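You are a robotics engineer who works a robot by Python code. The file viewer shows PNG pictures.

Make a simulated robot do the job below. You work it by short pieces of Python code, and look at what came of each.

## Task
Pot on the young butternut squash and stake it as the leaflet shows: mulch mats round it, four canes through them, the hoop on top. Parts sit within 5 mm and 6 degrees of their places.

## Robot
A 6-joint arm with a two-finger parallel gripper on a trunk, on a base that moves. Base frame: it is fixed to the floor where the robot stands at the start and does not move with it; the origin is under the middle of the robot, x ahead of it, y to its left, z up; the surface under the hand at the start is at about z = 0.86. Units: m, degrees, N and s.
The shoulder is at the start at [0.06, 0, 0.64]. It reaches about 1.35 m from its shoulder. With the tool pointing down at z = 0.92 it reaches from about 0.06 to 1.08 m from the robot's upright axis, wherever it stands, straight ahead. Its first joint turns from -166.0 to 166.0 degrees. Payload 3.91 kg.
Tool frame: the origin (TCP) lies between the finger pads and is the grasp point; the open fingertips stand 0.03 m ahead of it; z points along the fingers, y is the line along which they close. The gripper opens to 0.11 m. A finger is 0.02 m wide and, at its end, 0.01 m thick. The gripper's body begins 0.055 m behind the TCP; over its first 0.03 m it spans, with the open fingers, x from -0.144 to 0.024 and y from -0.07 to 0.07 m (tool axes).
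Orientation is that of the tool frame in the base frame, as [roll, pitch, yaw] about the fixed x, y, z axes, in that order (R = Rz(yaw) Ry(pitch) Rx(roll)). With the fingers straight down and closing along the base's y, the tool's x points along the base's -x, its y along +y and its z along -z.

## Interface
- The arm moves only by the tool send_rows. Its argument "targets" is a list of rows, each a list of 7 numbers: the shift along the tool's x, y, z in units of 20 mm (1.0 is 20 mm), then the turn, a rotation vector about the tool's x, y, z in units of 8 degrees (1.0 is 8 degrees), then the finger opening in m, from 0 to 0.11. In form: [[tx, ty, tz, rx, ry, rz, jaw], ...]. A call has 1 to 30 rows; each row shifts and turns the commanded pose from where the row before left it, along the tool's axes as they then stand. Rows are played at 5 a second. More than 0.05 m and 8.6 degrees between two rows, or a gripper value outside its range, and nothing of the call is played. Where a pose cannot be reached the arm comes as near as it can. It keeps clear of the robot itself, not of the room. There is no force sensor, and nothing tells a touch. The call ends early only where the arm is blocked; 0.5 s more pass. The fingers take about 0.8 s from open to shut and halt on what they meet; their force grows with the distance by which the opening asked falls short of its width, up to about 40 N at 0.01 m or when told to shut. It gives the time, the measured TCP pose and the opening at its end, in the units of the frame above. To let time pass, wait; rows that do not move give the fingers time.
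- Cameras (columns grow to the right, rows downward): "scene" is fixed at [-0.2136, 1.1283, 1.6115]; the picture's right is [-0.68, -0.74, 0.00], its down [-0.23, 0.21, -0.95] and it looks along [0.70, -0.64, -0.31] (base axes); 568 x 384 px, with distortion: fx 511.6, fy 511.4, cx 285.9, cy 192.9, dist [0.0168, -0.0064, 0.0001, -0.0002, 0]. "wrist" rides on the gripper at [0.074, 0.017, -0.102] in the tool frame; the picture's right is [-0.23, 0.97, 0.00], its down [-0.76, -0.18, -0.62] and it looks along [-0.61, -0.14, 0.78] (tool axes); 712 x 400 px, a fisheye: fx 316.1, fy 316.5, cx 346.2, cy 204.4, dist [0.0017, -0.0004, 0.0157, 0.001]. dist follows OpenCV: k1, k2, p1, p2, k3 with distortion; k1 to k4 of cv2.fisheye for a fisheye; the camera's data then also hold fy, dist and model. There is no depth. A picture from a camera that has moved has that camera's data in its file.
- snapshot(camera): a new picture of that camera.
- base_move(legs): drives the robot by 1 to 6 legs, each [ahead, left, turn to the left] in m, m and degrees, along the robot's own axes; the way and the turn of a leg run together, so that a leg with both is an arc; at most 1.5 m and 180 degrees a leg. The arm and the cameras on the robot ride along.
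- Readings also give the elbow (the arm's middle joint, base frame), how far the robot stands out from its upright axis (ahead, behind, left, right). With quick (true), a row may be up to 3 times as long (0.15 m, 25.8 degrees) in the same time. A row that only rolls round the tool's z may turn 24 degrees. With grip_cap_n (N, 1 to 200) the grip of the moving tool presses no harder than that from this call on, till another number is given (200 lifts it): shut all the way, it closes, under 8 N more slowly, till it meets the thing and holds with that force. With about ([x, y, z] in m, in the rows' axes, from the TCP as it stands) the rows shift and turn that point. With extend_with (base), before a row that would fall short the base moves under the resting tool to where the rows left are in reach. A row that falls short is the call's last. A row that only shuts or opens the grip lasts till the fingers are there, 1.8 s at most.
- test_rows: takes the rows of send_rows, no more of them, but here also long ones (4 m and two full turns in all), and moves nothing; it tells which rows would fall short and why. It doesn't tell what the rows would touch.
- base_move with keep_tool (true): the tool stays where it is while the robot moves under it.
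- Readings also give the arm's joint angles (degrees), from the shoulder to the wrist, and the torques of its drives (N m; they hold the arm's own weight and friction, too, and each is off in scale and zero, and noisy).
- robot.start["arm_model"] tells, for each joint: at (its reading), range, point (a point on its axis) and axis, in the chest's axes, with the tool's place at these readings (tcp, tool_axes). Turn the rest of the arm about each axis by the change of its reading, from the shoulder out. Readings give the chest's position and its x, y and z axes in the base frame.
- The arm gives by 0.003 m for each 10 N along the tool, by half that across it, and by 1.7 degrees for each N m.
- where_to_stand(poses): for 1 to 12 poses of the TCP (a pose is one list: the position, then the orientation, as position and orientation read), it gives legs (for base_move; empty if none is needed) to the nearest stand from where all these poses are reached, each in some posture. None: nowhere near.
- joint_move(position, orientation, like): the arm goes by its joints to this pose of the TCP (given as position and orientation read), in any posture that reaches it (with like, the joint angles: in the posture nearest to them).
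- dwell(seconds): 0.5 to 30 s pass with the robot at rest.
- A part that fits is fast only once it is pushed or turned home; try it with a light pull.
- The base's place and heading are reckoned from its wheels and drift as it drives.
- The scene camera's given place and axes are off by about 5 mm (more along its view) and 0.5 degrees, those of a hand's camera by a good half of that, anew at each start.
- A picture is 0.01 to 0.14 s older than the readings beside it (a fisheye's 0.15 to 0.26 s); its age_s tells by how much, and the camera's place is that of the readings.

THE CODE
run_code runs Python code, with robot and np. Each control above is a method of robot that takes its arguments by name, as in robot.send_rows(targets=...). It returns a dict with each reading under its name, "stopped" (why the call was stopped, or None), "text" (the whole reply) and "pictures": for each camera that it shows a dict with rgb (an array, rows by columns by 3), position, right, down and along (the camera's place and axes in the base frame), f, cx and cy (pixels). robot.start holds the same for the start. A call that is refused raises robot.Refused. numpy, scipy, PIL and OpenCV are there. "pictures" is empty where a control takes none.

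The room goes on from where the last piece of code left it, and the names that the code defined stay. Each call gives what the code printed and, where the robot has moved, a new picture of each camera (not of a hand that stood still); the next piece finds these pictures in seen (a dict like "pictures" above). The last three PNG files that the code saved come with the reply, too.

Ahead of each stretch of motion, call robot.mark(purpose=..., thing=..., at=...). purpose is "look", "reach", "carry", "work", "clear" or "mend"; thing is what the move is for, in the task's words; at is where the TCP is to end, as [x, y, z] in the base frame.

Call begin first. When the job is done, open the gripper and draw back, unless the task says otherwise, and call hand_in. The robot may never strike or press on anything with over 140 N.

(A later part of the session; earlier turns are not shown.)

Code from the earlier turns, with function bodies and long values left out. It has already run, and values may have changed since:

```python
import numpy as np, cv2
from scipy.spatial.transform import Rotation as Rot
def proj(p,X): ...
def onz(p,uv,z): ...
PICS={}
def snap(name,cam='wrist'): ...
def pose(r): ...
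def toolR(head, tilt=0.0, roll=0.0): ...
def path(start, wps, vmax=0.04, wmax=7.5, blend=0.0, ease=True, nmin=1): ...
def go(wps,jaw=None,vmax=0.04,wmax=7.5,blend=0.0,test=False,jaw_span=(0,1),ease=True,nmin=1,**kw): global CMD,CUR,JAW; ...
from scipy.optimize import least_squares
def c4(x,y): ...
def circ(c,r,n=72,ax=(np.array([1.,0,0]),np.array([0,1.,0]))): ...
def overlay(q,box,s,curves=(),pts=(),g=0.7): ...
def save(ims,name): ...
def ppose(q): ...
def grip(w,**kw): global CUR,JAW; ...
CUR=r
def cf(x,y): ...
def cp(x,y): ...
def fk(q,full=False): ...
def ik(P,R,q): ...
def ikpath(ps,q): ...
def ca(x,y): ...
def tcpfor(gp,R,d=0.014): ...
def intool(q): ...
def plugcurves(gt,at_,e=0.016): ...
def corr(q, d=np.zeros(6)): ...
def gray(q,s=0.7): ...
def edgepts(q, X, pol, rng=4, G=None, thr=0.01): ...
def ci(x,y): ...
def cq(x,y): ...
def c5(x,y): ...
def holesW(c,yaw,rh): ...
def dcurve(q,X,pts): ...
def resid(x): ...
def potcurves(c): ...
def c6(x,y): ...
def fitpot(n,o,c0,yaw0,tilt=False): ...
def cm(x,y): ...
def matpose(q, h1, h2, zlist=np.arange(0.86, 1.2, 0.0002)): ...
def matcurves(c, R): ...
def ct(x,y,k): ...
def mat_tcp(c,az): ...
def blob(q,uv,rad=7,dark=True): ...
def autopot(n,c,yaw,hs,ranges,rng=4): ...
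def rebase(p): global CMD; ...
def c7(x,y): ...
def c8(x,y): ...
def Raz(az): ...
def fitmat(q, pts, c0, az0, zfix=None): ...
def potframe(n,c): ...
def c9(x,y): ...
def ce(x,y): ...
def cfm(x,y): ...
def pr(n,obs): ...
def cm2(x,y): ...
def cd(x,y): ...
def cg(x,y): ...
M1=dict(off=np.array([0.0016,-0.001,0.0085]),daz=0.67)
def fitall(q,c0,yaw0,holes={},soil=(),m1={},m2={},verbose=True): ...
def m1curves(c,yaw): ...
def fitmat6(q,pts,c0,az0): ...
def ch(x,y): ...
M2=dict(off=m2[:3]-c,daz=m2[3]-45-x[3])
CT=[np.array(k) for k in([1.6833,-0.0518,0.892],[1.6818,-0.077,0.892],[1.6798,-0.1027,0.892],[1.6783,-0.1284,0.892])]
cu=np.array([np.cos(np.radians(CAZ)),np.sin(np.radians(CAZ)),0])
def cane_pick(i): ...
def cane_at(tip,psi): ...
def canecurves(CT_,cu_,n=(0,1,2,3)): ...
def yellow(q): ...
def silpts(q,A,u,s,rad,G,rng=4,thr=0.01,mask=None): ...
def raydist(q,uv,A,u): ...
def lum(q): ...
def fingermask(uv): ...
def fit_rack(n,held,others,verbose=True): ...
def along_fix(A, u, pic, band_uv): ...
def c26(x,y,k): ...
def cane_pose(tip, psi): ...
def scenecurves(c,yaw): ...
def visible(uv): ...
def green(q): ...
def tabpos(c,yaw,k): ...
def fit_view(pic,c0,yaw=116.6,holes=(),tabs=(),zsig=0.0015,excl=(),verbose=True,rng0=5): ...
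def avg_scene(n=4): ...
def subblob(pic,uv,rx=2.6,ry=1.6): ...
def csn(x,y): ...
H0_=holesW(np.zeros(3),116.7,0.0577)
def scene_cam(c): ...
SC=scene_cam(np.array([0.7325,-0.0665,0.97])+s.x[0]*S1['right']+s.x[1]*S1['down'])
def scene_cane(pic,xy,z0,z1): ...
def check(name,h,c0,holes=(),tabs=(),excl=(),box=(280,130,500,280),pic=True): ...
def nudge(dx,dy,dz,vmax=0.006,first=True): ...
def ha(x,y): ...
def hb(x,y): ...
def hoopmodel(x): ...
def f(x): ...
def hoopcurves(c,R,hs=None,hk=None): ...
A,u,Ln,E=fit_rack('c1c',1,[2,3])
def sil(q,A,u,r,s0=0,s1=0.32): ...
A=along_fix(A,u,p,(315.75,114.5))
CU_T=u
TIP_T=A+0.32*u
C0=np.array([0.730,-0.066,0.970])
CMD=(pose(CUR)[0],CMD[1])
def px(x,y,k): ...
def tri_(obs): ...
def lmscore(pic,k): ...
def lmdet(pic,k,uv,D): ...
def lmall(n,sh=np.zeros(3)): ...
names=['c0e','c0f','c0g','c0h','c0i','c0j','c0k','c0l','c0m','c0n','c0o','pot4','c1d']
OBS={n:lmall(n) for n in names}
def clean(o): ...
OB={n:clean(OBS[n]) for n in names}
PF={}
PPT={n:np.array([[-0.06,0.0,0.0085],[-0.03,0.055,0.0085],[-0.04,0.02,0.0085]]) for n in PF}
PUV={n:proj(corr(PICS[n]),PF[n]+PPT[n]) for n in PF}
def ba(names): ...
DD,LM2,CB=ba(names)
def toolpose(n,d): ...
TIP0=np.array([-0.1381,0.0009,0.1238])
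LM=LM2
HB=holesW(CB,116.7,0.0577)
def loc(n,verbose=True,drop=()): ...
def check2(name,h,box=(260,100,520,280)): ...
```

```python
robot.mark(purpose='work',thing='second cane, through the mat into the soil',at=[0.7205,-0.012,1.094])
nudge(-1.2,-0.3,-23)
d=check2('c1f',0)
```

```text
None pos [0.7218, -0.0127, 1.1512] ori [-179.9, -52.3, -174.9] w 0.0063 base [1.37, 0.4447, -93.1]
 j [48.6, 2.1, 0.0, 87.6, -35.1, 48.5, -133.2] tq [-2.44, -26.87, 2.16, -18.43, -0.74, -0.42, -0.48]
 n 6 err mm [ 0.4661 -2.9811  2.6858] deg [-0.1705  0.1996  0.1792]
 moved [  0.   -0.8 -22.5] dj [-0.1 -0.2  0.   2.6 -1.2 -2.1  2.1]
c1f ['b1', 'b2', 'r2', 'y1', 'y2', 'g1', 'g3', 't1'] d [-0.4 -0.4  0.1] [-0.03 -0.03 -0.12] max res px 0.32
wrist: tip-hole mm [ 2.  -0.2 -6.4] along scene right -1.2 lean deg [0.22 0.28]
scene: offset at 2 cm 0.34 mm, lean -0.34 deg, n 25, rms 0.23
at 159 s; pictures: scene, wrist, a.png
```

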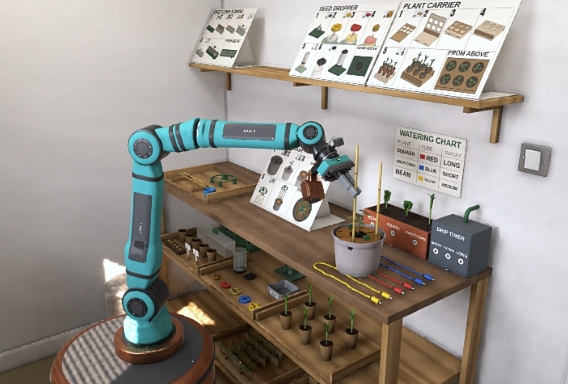

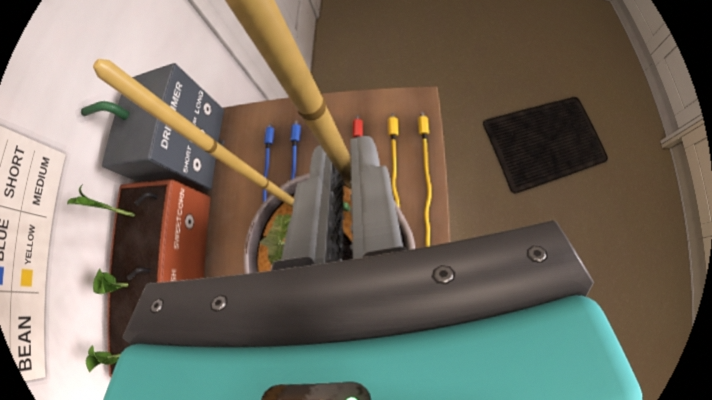

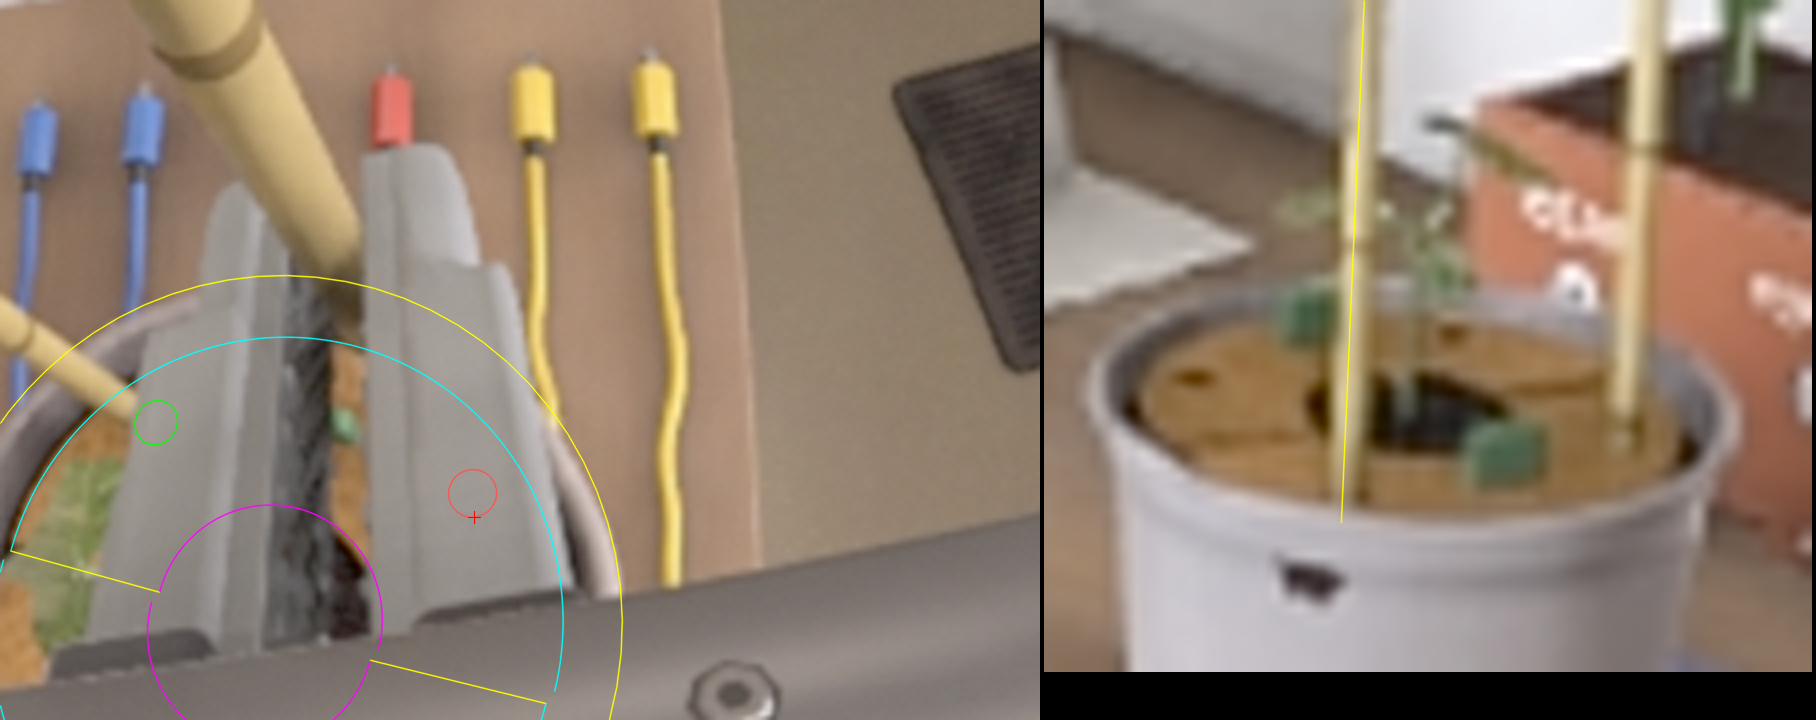

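```python
nudge(-0.5,0.7,-61,vmax=0.009,first=False)
d=check2('c1g',0)
```

```text
None pos [0.7196, -0.0117, 1.0919] ori [-179.4, -52.4, -175.3] w 0.0063 base [1.37, 0.4447, -93.1]
 j [48.7, 1.9, 0.0, 94.2, -38.5, 43.2, -128.0] tq [-2.02, -24.9, 1.15, -16.2, -0.57, 0.47, -0.46]
 n 9 err mm [-1.2339 -2.6811  4.3858] deg [-0.4833  0.2737  0.1747]
 moved [ -2.2   1.  -59.3] dj [ 0.1 -0.2  0.   6.6 -3.4 -5.3  5.2]
c1g ['b1', 'b2', 'r2', 'y1', 'y2', 'g1', 'g3', 't1'] d [ 0.3 -0.8  0.8] [-0.1  -0.02 -0.08] max res px 0.28
wrist: tip-hole mm [  2.3  -0.6 -66.4] along scene right -1.0 lean deg [0.2  0.49]
scene: offset at 2 cm 0.24 mm, lean -0.80 deg, n 21, rms 1.07
at 162 s; pictures: scene, wrist, a.png
```

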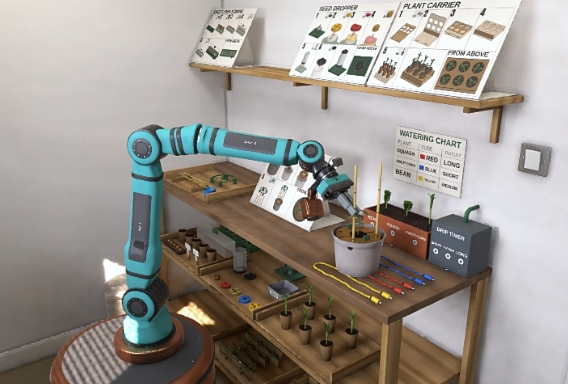

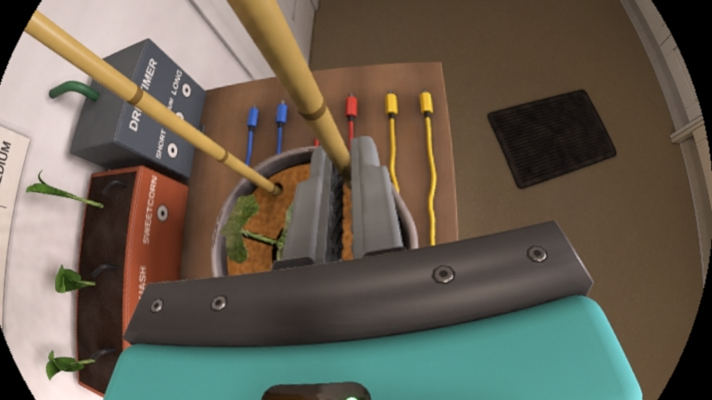

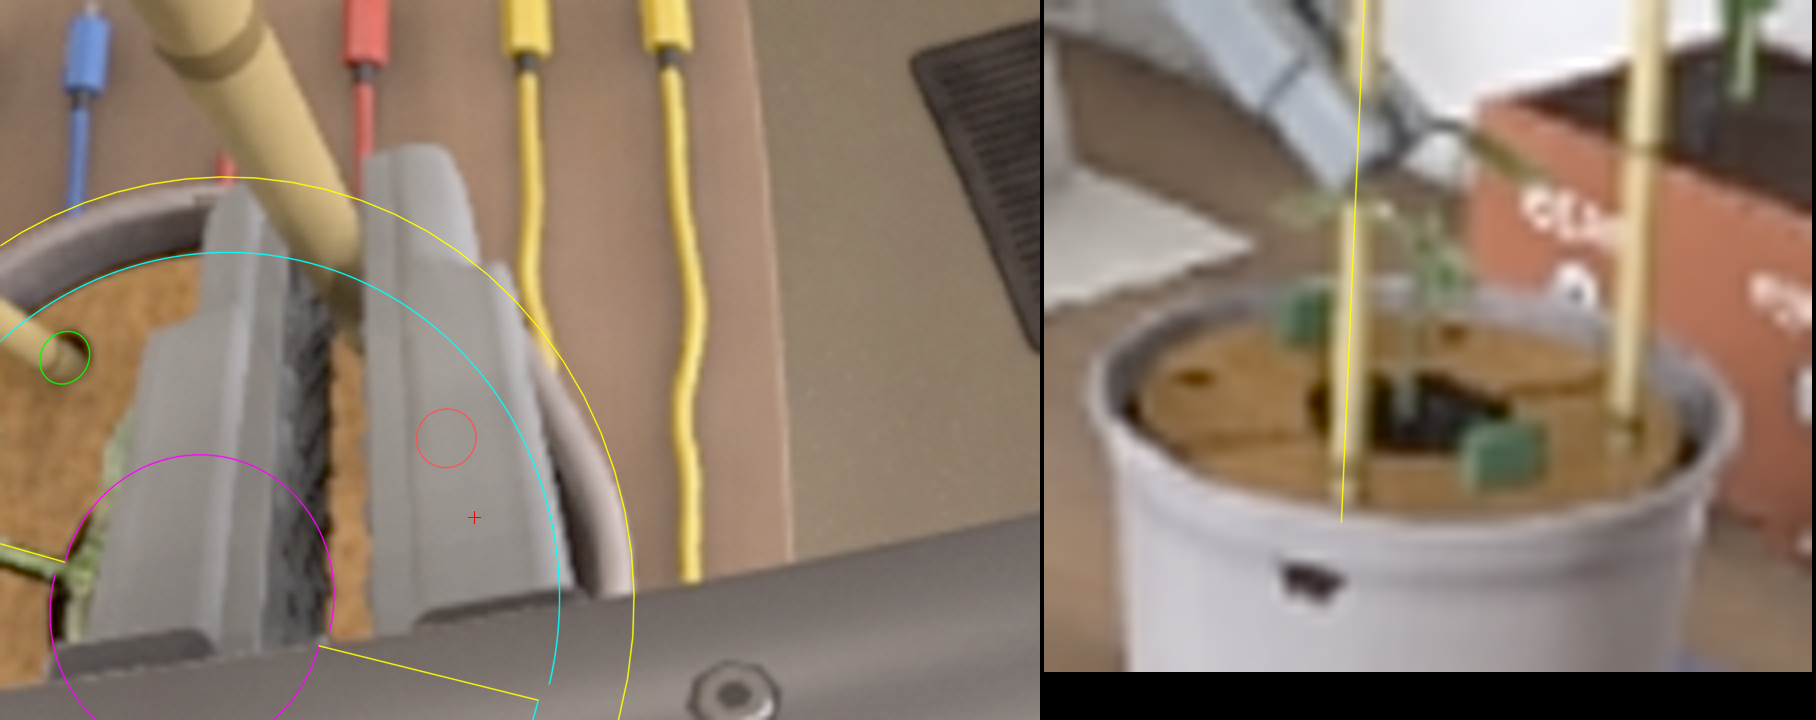

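```python
P,R=CMD
robot.mark(purpose='clear',thing='second cane',at=list(map(float,P-0.06*R[:,2])))
grip(0.032)
snap('c1h')
T=cane_pick(2)
robot.mark(purpose='reach',thing='third cane',at=list(map(float,T[0])))
wps=[(P-0.07*R[:,2],R),(np.array([0.95,-0.03,1.16]),toolR(3,-42)),(np.array([1.30,-0.05,1.15]),toolR(-2,-8)),(np.array([1.66,-0.08,1.03]),toolR(-5,33)),(T[0]+[0,0,0.045],T[1])]
go(wps,vmax=0.049,blend=1.2)
robot.dwell(seconds=0.5) if False else None
import time; time.sleep(0.4)
p=snap('c2a'); q=corr(p); print(ppose(p)[0])
s_=avg_scene(3); scq=dict(SC); scq['rgb']=s_['rgb']
for h in (0,3): scene_cane(s_,H0_[h],0.025,0.25)
save([overlay(q,(150,40,450,330),3,[np.array([CT[i]+s*cu for s in np.linspace(0,0.32,30)]) for i in (2,3)],pts=[CT[2]+0.14*cu]),overlay(scq,(320,150,400,256),8,[np.array([H0_[h],H0_[h]+[0,0,0.2555]]) for h in (0,3)],g=0.7)],'a.png')
```

```text
None pos [0.7203, -0.012, 1.091] ori [-180.0, -52.0, -174.7] w 0.0326 base [1.37, 0.4447, -93.1]
 j [48.7, 2.0, 0.0, 94.1, -38.3, 43.6, -128.5] tq [-3.89, -27.7, 2.67, -19.73, -0.66, -0.36, -0.33]
None pos [1.8103, -0.1106, 0.9499] ori [-180.0, 37.9, 176.3] w 0.0326 base [1.37, 0.4447, -93.1]
 j [-36.2, -0.2, 0.0, 107.6, 37.3, 54.1, -70.9] tq [-3.38, -23.12, 2.1, -18.28, 0.35, -0.15, -0.24]
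 n 26 err mm [0.0224 0.7663 1.0798] deg [0.0065 0.0998 0.1   ]
[ 1.8107 -0.1114  0.9502]
scene: offset at 2 cm 0.72 mm, lean -0.24 deg, n 33, rms 0.21
scene: offset at 2 cm 1.01 mm, lean 0.69 deg, n 28, rms 0.38
at 169 s; pictures: scene, wrist, a.png
```

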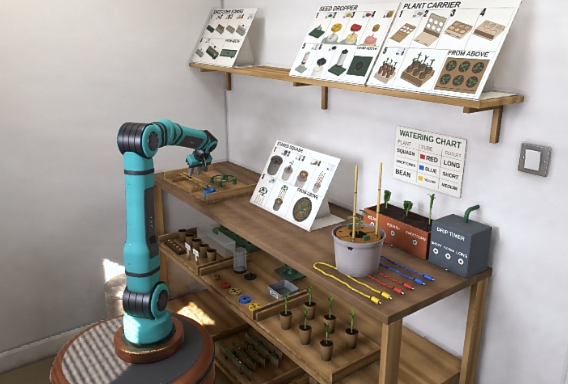

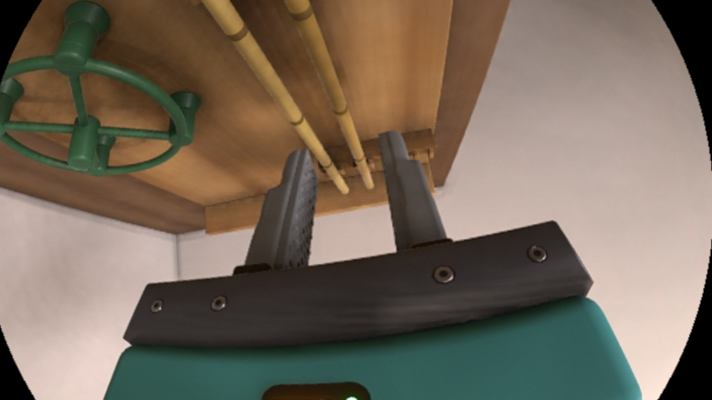

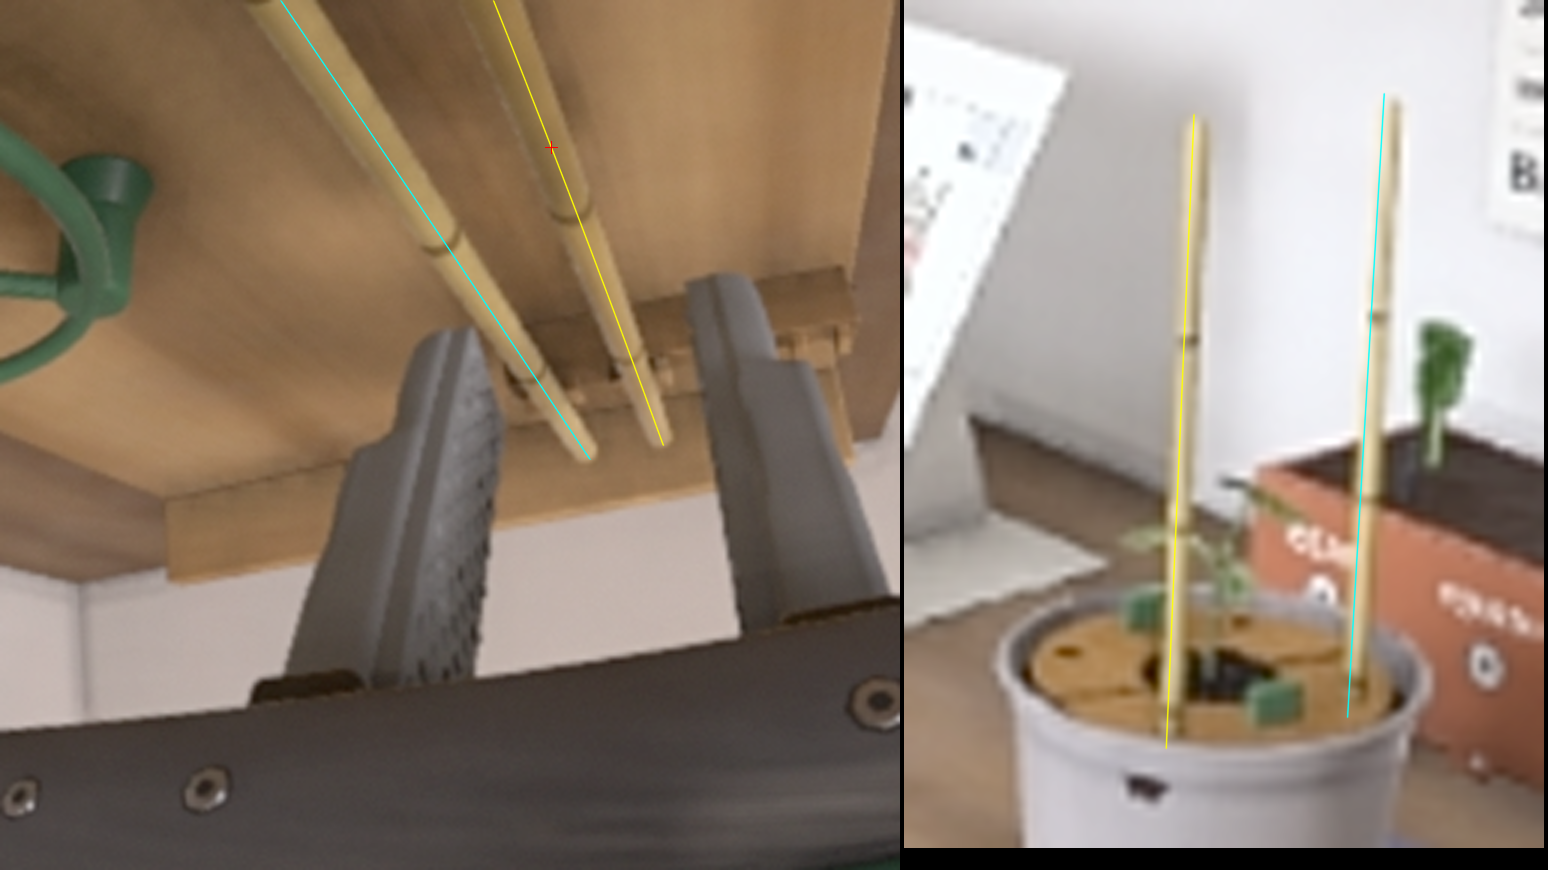

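```python
rebase(p)
go([(T[0]+[0,-0.001,-0.0015],T[1])],jaw=0.018,jaw_span=(0,0.5),vmax=0.016)
time.sleep(0.3)
p=snap('c2b'); q=corr(p); print(ppose(p)[0])
A,u,Ln,E=fit_rack('c2b',2,[3]); print(A,u,A+0.14*u)
save([overlay(q,(150,40,560,330),3,[np.array([CT[i]+s*cu for s in np.linspace(0,0.32,30)]) for i in (2,3)],pts=[CT[2]+0.14*cu])],'a.png')
```

```text
None pos [1.8087, -0.1124, 0.8999] ori [-179.8, 38.1, 176.0] w 0.018 base [1.37, 0.4447, -93.1]
 j [-36.0, 0.9, 0.0, 111.7, 40.2, 49.6, -75.0] tq [-3.62, -23.79, 1.91, -18.27, 0.28, -0.05, -0.28]
 n 5 err mm [-1.5776 -0.0337 -2.4202] deg [-0.1639 -0.0891 -0.3233]
[ 1.808  -0.1116  0.9011]
Traceback (most recent call last):
  File "code99", line 5, in <module>
    A,u,Ln,E=fit_rack('c2b',2,[3]); print(A,u,A+0.14*u)
             ~~~~~~~~^^^^^^^^^^^^^
  File "code64", line 22, in fit_rack
    E[i]=silpts(q,*Ln[i],s_,x[4],G if it else yellow(pic),rng,0.012,fingermask)
         ~~~~~~^^^^^^^^^^^^^^^^^^^^^^^^^^^^^^^^^^^^^^^^^^^^^^^^^^^^^^^^^^^^^^^^
  File "code63", line 14, in silpts
    (S1_,S2_),X=sil(q,A,u,s,rad); c=proj(q,X); out=[]
                ~~~^^^^^^^^^^^^^
  File "code87", line 10, in sil
    for k,sg in enumerate((1,-1)): out[k].append(X+r*(a*w+sg*np.sqrt(1-a*a)*v))
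                                                      ~^~
ValueError: operands could not be broadcast together with shapes (31,) (3,)
at 170 s; pictures: scene, wrist
```

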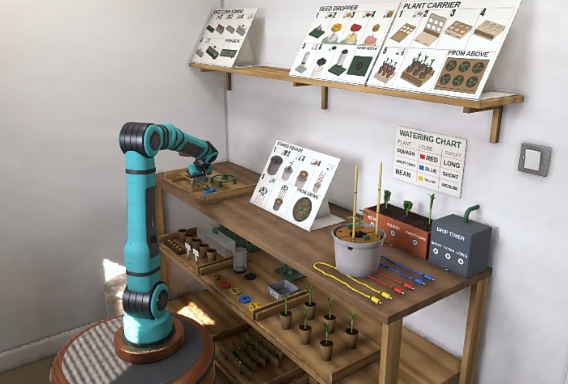

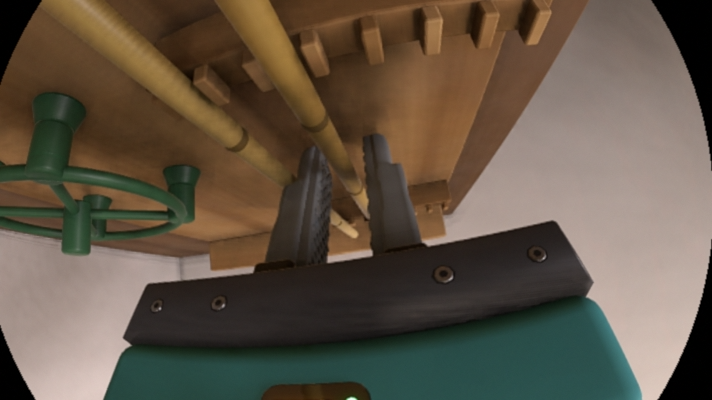

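```python
import linecache
sil2=sil
src=''.join(linecache.getlines('code63')); i=src.find('def sil('); 
if i<0:
    for k in range(55,66):
        s2=''.join(linecache.getlines('code%d'%k))
        if 'def sil(' in s2: src=s2; i=src.find('def sil(')
lines=src[i:].split('\n'); body=[lines[0]]
for l in lines[1:]:
    if l.startswith(' '): body.append(l)
    else: break
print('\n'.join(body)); exec('\n'.join(body),globals())
A,u,Ln,E=fit_rack('c2b',2,[3]); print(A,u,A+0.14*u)
if abs((A+0.14*u)[1])<0.003:
    grip(0.0,grip_cap_n=200); time.sleep(0.3)
    p=snap('c2c'); print(ppose(p)[0])
    A,u,Ln,E=fit_rack('c2c',2,[3]); print(A,u,A+0.14*u,A+0.32*u)
    qt=intool(p); qt['rgb']=p['rgb']
    im=overlay(qt,(0,0,440,260),4,sum([sil2(qt,*Ln[i],0.0038) for i in (2,3)],[]))
    for i in E:
        for uv in E[i]: cv2.circle(im,(int((uv[0]+.5)*4),int((uv[1]+.5)*4)),2,(255,0,0),-1)
    save([im],'a.png')
```

```text
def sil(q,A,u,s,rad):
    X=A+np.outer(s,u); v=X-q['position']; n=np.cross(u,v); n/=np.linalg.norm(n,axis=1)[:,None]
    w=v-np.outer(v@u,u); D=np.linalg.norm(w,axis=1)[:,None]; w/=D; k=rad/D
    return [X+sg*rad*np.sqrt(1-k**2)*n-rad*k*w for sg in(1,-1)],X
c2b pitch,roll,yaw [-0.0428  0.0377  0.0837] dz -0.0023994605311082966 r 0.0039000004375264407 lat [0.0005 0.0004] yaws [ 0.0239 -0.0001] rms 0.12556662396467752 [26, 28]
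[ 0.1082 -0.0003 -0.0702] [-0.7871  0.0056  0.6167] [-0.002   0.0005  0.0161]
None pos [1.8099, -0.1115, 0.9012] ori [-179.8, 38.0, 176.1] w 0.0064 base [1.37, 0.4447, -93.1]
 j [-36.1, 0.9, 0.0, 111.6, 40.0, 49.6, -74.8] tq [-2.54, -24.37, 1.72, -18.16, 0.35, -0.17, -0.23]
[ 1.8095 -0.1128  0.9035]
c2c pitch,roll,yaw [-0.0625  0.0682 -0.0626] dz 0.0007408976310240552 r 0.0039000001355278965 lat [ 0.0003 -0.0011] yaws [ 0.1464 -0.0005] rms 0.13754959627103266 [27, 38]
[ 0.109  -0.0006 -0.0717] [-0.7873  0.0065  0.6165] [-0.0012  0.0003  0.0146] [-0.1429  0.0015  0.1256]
at 171 s; pictures: scene, wrist, a.png
```

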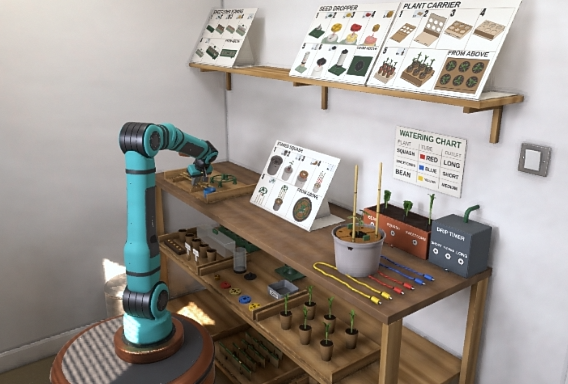

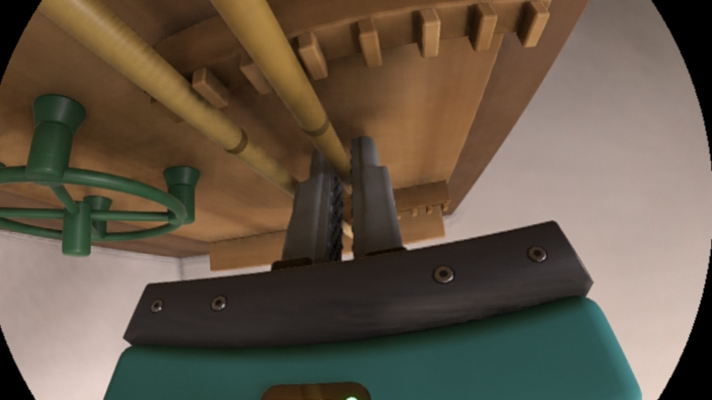

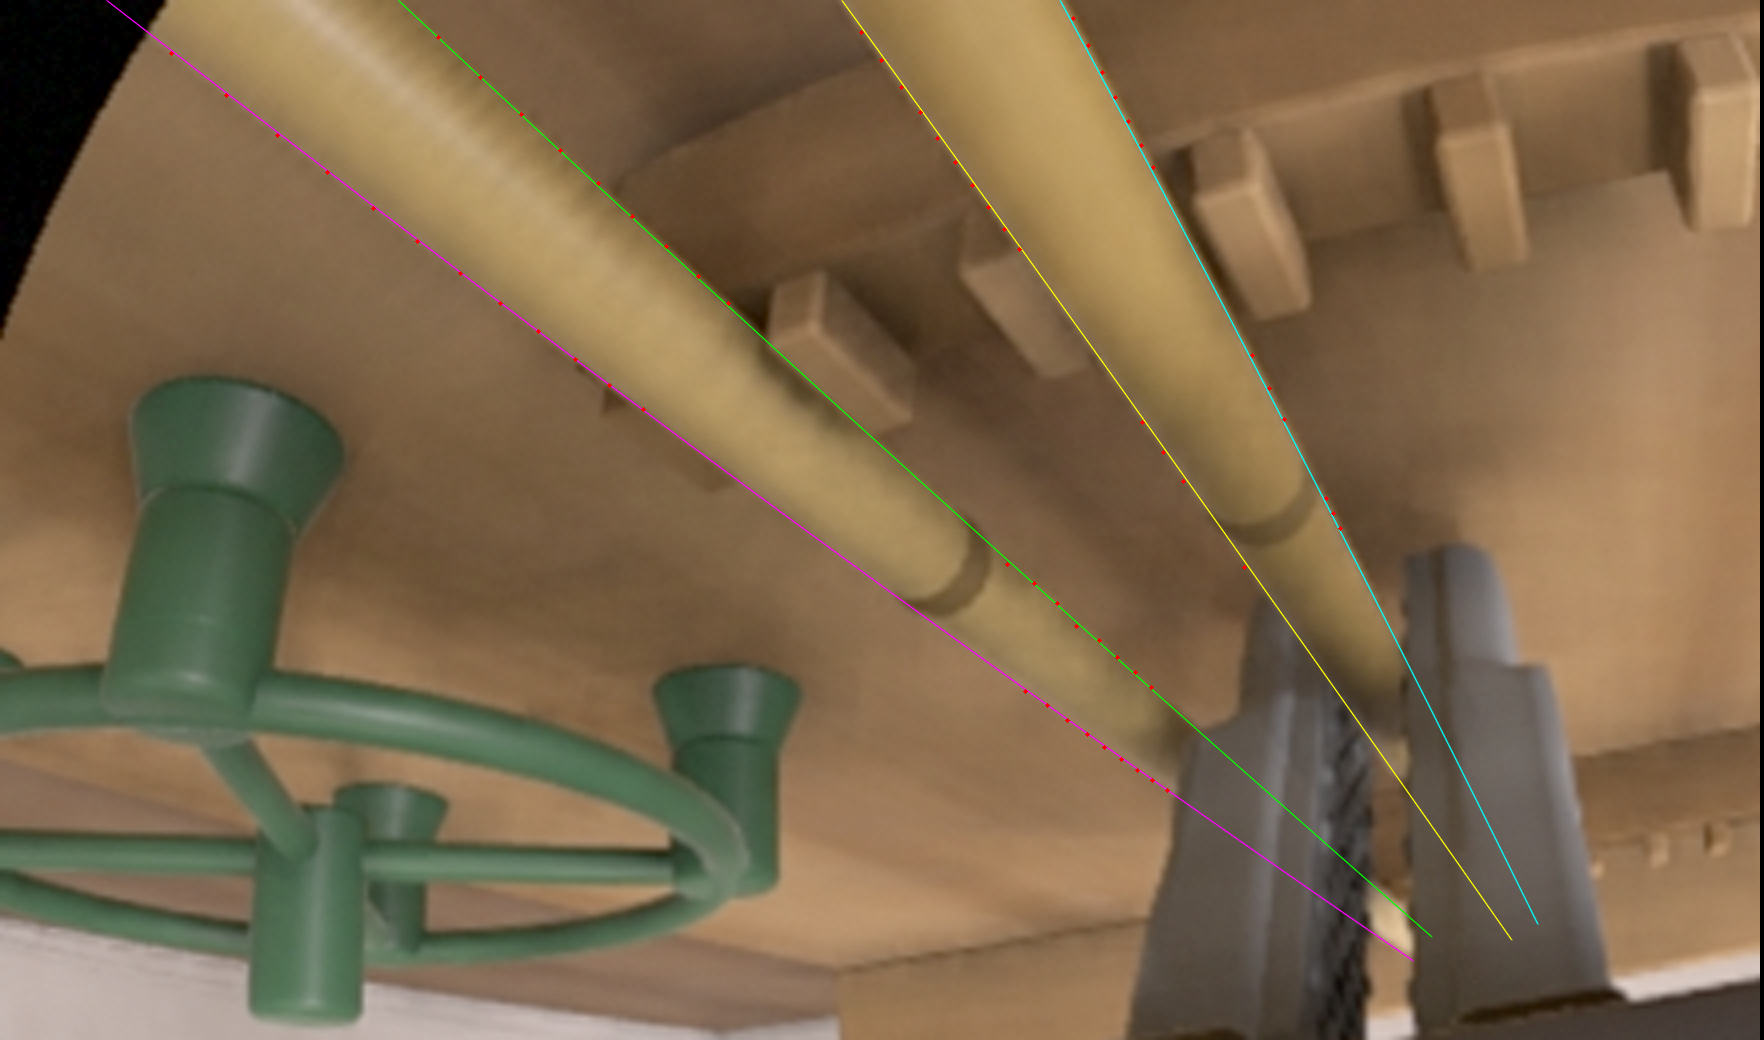

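```python
A=along_fix(A,u,p,(318.3,132.0)); CU_T=u; TIP_T=A+0.32*u; print(TIP_T)
q=corr(PICS['c1g'],DD['c1g'])
print(np.round(onz(q,[(250,195),(258,205),(226,225),(228,250),(243,262),(247,232),(275,243)],1.055),3))
print(HB)
h=2; Hh=HB[h]
CMD=(pose(CUR)[0],CMD[1]); P0,R0=CMD; PS=10
wps=[(P0+[0,0,0.06],R0),(np.array([1.55,-0.06,1.125]),toolR(0,0)),cane_pose([0.98,-0.085,1.055],PS),cane_pose(Hh+[0.035,0.0,0.055],PS),cane_pose(Hh+[0.001,0,0.022],PS)]
ps=path(CMD,wps,0.049,7.5,1.2); print(len(ps))
print(np.round(np.array([np.r_[P+R@TIP_T,P+R@(TIP_T-0.32*CU_T),P+R@[-0.144,-0.05,-0.055],P-0.25*R[:,2]] for P,R in ps]),3)[8:])
print(np.round(ikpath(ps,CUR['joint angles'])[::4],1))
```

```text
[-0.1434  0.0015  0.126 ]
[[ 0.705 -0.076  1.055]
 [ 0.711 -0.071  1.055]
 [ 0.721 -0.092  1.055]
 [ 0.736 -0.09   1.055]
 [ 0.743 -0.08   1.055]
 [ 0.726 -0.078  1.055]
 [ 0.733 -0.06   1.055]]
[[ 0.7039 -0.0151  0.9708]
 [ 0.7814 -0.0407  0.9708]
 [ 0.7558 -0.1182  0.9708]
 [ 0.6783 -0.0925  0.9708]]
27
[[ 1.715 -0.064  0.993  1.454 -0.065  1.178  1.707 -0.115  1.174  1.554 -0.064  1.362]
 [ 1.66  -0.06   0.998  1.417 -0.063  1.205  1.669 -0.111  1.179  1.532 -0.061  1.379]
 [ 1.603 -0.06   0.999  1.376 -0.065  1.225  1.626 -0.109  1.179  1.506 -0.06   1.389]
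 [ 1.544 -0.062  1.     1.336 -0.068  1.242  1.582 -0.109  1.178  1.477 -0.06   1.396]
 [ 1.485 -0.063  1.001  1.296 -0.07   1.259  1.537 -0.109  1.176  1.448 -0.059  1.402]
 [ 1.425 -0.065  1.004  1.256 -0.073  1.276  1.491 -0.109  1.175  1.419 -0.058  1.406]
 [ 1.365 -0.067  1.008  1.217 -0.075  1.292  1.444 -0.109  1.173  1.389 -0.057  1.409]
 [ 1.304 -0.069  1.012  1.179 -0.077  1.307  1.396 -0.109  1.172  1.359 -0.056  1.411]
 [ 1.243 -0.072  1.018  1.14  -0.079  1.321  1.347 -0.109  1.17   1.328 -0.055  1.411]
 [ 1.181 -0.075  1.025  1.102 -0.08   1.335  1.297 -0.109  1.169  1.296 -0.054  1.41 ]
 [ 1.12  -0.078  1.033  1.065 -0.082  1.348  1.247 -0.109  1.168  1.263 -0.052  1.408]
 [ 1.058 -0.081  1.042  1.027 -0.083  1.361  1.195 -0.109  1.167  1.229 -0.05   1.405]
 [ 0.999 -0.085  1.049  0.988 -0.086  1.368  1.144 -0.112  1.165  1.191 -0.051  1.4  ]
 [ 0.946 -0.091  1.049  0.944 -0.092  1.369  1.095 -0.117  1.161  1.149 -0.055  1.394]
 [ 0.898 -0.099  1.042  0.898 -0.099  1.362  1.047 -0.125  1.154  1.102 -0.063  1.387]
 [ 0.851 -0.108  1.035  0.851 -0.108  1.355  1.    -0.133  1.147  1.055 -0.071  1.38 ]
 [ 0.806 -0.114  1.023  0.806 -0.114  1.343  0.956 -0.139  1.134  1.01  -0.077  1.367]
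 [ 0.772 -0.118  1.008  0.772 -0.118  1.328  0.922 -0.143  1.119  0.977 -0.081  1.353]
 [ 0.757 -0.118  0.993  0.757 -0.118  1.313  0.906 -0.143  1.104  0.961 -0.081  1.338]]
[[ -36.1    1.3    0.   111.4   40.1   49.9  -75.     0. ]
 [ -32.8   -4.5    0.   103.2   23.5   68.1  -64.1    0. ]
 [ -26.    -9.7    0.    95.6    2.4   92.9  -66.8    0. ]
 [ -11.9  -12.4    0.    93.5  -15.9   99.1  -86.5    0. ]
 [   5.1  -12.3    0.    91.8  -31.7   89.9 -107.2    0. ]
 [  22.3   -8.5    0.    88.7  -41.3   70.9 -121.2    0. ]
 [  36.7    2.6    0.    80.6  -36.5   58.1 -131.     0. ]]
at 171 s; pictures: none, as the robot has not moved
```

```python
robot.mark(purpose='carry',thing='third cane',at=list(map(float,wps[-1][0])))
go(wps,vmax=0.049,blend=1.2)
time.sleep(0.3)
d=check2('c2d',2)
```

```text
None pos [0.7662, -0.1114, 1.1809] ori [-179.4, -51.7, -170.7] w 0.0064 base [1.37, 0.4447, -93.1]
 j [40.4, 5.1, 0.0, 81.0, -35.1, 53.8, -132.5] tq [-4.38, -29.47, 1.72, -18.76, -0.58, -0.57, -0.33]
 n 26 err mm [-1.2436  5.1296 -2.5274] deg [ 0.0406 -0.2351 -0.2274]
c2d ['b1', 'b2', 'r2', 'y1', 'y2', 'g3', 't1'] d [-0.8 -0.7 -2.8] [-0.06 -0.03 -0.13] max res px 0.23
wrist: tip-hole mm [-1.8  5.5 17.3] along scene right -3.1 lean deg [-0.24 -0.04]
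scene: offset at 2 cm -2.41 mm, lean -1.14 deg, n 3, rms 0.08
at 177 s; pictures: scene, wrist, a.png
```

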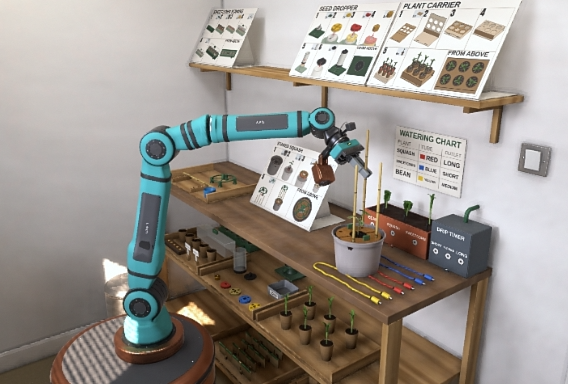

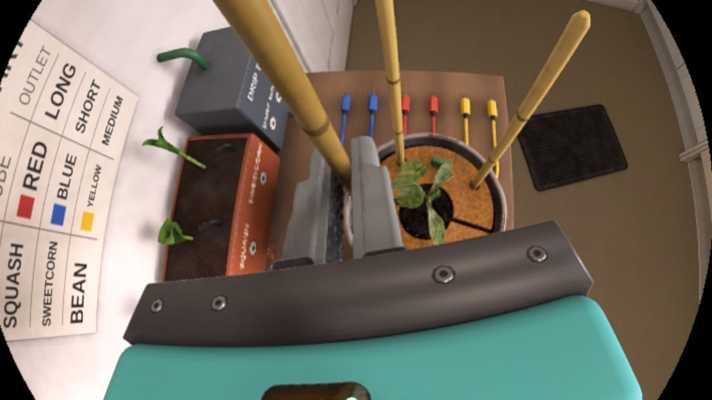

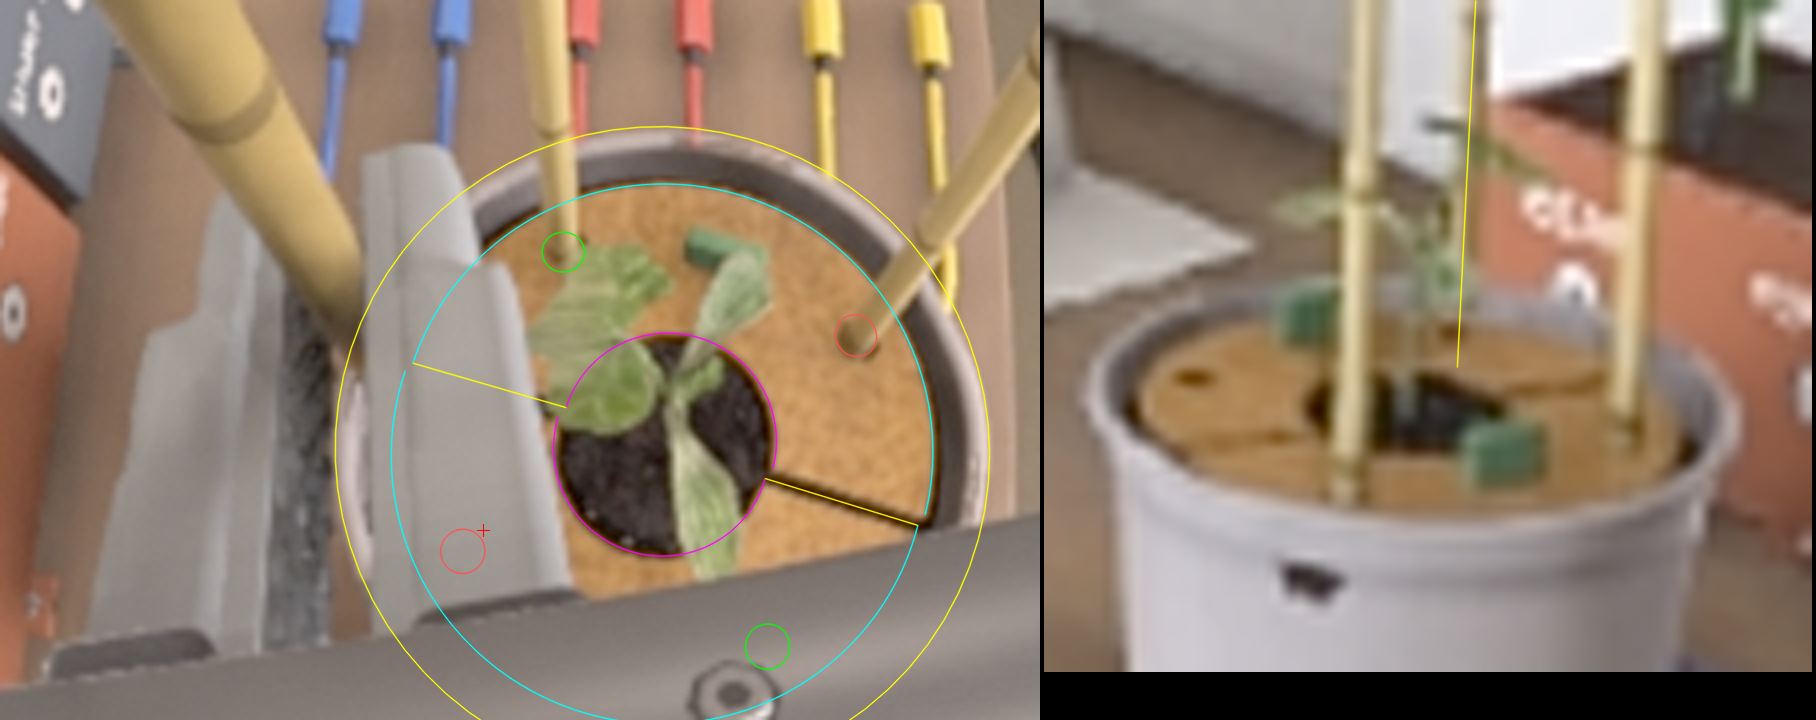

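```python
def held_fit(n,A,u,rad=0.0039):
    pic=PICS[n]; q=intool(pic); v=np.cross(u,[0,1,0]); v/=np.linalg.norm(v); x=np.zeros(3); Y=np.array([0,1.,0])
    def ln(x):
        uu=u+x[1]*Y; uu/=np.linalg.norm(uu); return A+0.14*u+x[0]*Y+x[2]*v-0.14*uu,uu
    for rng in(4,2):
        E=silpts(q,*ln(x),np.r_[np.linspace(0.02,0.075,30),np.linspace(0.092,0.11,8)],rad,lum(pic),rng,0.012,fingermask)
        def f(x):
            d,t=raydist(q,E,*ln(x)); return np.r_[(d-rad)/t*316,x[2]/0.002]
        s=least_squares(f,x,x_scale=1e-3,loss='soft_l1',f_scale=0.4); x=s.x
    A2,u2=ln(x); print(n,'dy %.2f mm, dyaw %.2f deg, ddepth %.2f mm'%(x[0]*1e3,np.degrees(x[1]),x[2]*1e3),'tip',A2+0.32*u2,len(E),np.round(np.sqrt(np.median(s.fun**2)),2)); return A2,u2
for n in('c2c','c2d'): held_fit(n,A,u)
u1=np.array([-0.7889,-0.0016,0.6145]); A1=np.array([-0.139,-0.0001,0.1267])-0.32*u1
for n in('c1c','c1d','c1e','c1f','c1g'): held_fit(n,A1,u1)
u0=np.array([-0.7856,0.0008,0.6188]); A0=TIP0-0.32*u0
for n in('c0f','c0g','c0h','c0j'): held_fit(n,A0,u0)
```

```text
c2c dy 0.13 mm, dyaw -0.01 deg, ddepth 0.35 mm tip [-0.1437  0.0016  0.1257] 42 0.1
c2d dy 0.32 mm, dyaw -1.03 deg, ddepth 4.75 mm tip [-0.1464 -0.0015  0.1223] 28 0.66
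c1c dy 0.05 mm, dyaw -0.01 deg, ddepth 0.15 mm tip [-0.1391 -0.0001  0.1266] 41 0.08
c1d dy 0.07 mm, dyaw 0.30 deg, ddepth -0.00 mm tip [-0.139   0.0009  0.1267] 20 0.07
c1e dy 0.20 mm, dyaw 0.28 deg, ddepth 0.54 mm tip [-0.1393  0.001   0.1263] 24 0.07
c1f dy 0.26 mm, dyaw 0.24 deg, ddepth 0.74 mm tip [-0.1395  0.0009  0.1261] 25 0.06
c1g dy 1.05 mm, dyaw 0.14 deg, ddepth 3.70 mm tip [-0.1413  0.0014  0.1238] 21 0.04
c0f dy -0.30 mm, dyaw -0.11 deg, ddepth 0.00 mm tip [-0.1381  0.0002  0.1238] 9 0.06
c0g dy -0.09 mm, dyaw 0.03 deg, ddepth 0.35 mm tip [-0.1383  0.0009  0.1235] 15 0.08
c0h dy -0.03 mm, dyaw -0.06 deg, ddepth 0.69 mm tip [-0.1385  0.0007  0.1233] 17 0.1
c0j dy -0.17 mm, dyaw -0.18 deg, ddepth 0.51 mm tip [-0.1384  0.0002  0.1234] 28 0.1
at 177 s; pictures: none, as the robot has not moved
```

```python
ims=[]
for n in('c2c','c2d'):
    qt=intool(PICS[n]); qt['rgb']=PICS[n]['rgb']; ims.append(overlay(qt,(200,0,370,200),5,sil2(qt,A,u,0.0039)))
save(ims,'a.png')
```

```text
at 177 s; pictures: a.png
```

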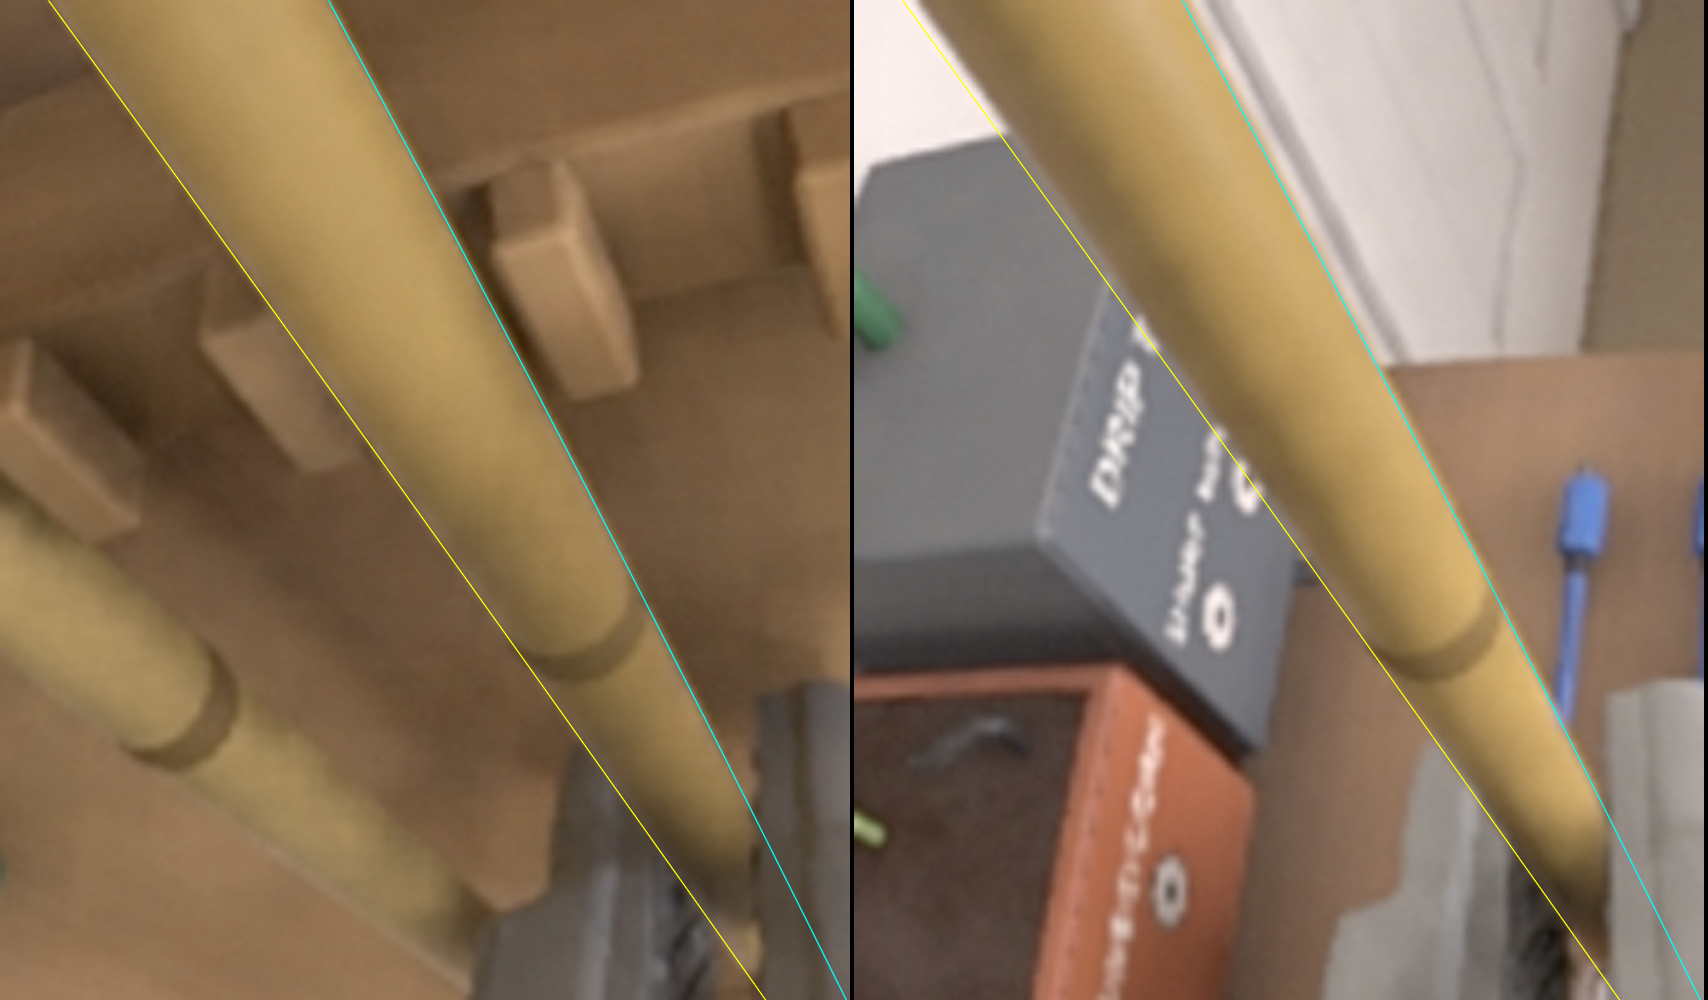

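```python
CU_T=np.array([u[0],0.0008,u[2]]); CU_T/=np.linalg.norm(CU_T); TIP_T=np.array([TIP_T[0],0.0009,TIP_T[2]])
nudge(2.8,-4.0,-4)
time.sleep(0.3)
d=check2('c2e',2)
```

```text
None pos [0.77, -0.1171, 1.179] ori [-179.5, -51.7, -170.6] w 0.0064 base [1.37, 0.4447, -93.1]
 j [39.8, 5.2, 0.0, 81.0, -35.6, 54.1, -131.7] tq [-3.25, -29.43, 1.74, -19.23, -0.78, -0.85, -0.15]
 n 3 err mm [-0.2436  3.4296 -0.4274] deg [ 0.1018 -0.2249 -0.206 ]
 moved [ 3.8 -5.7 -1.9] dj [-0.6  0.1  0.   0.  -0.5  0.3  0.8]
c2e ['b1', 'b2', 'r2', 'y1', 'y2', 'g3', 't1'] d [-0.7  1.3 -1.1] [-0.    0.   -0.09] max res px 0.34
wrist: tip-hole mm [ 3.2  0.3 16.2] along scene right -2.3 lean deg [-0.28  0.14]
scene: offset at 2 cm -2.59 mm, lean -0.65 deg, n 3, rms 0.04
at 178 s; pictures: scene, wrist, a.png
```

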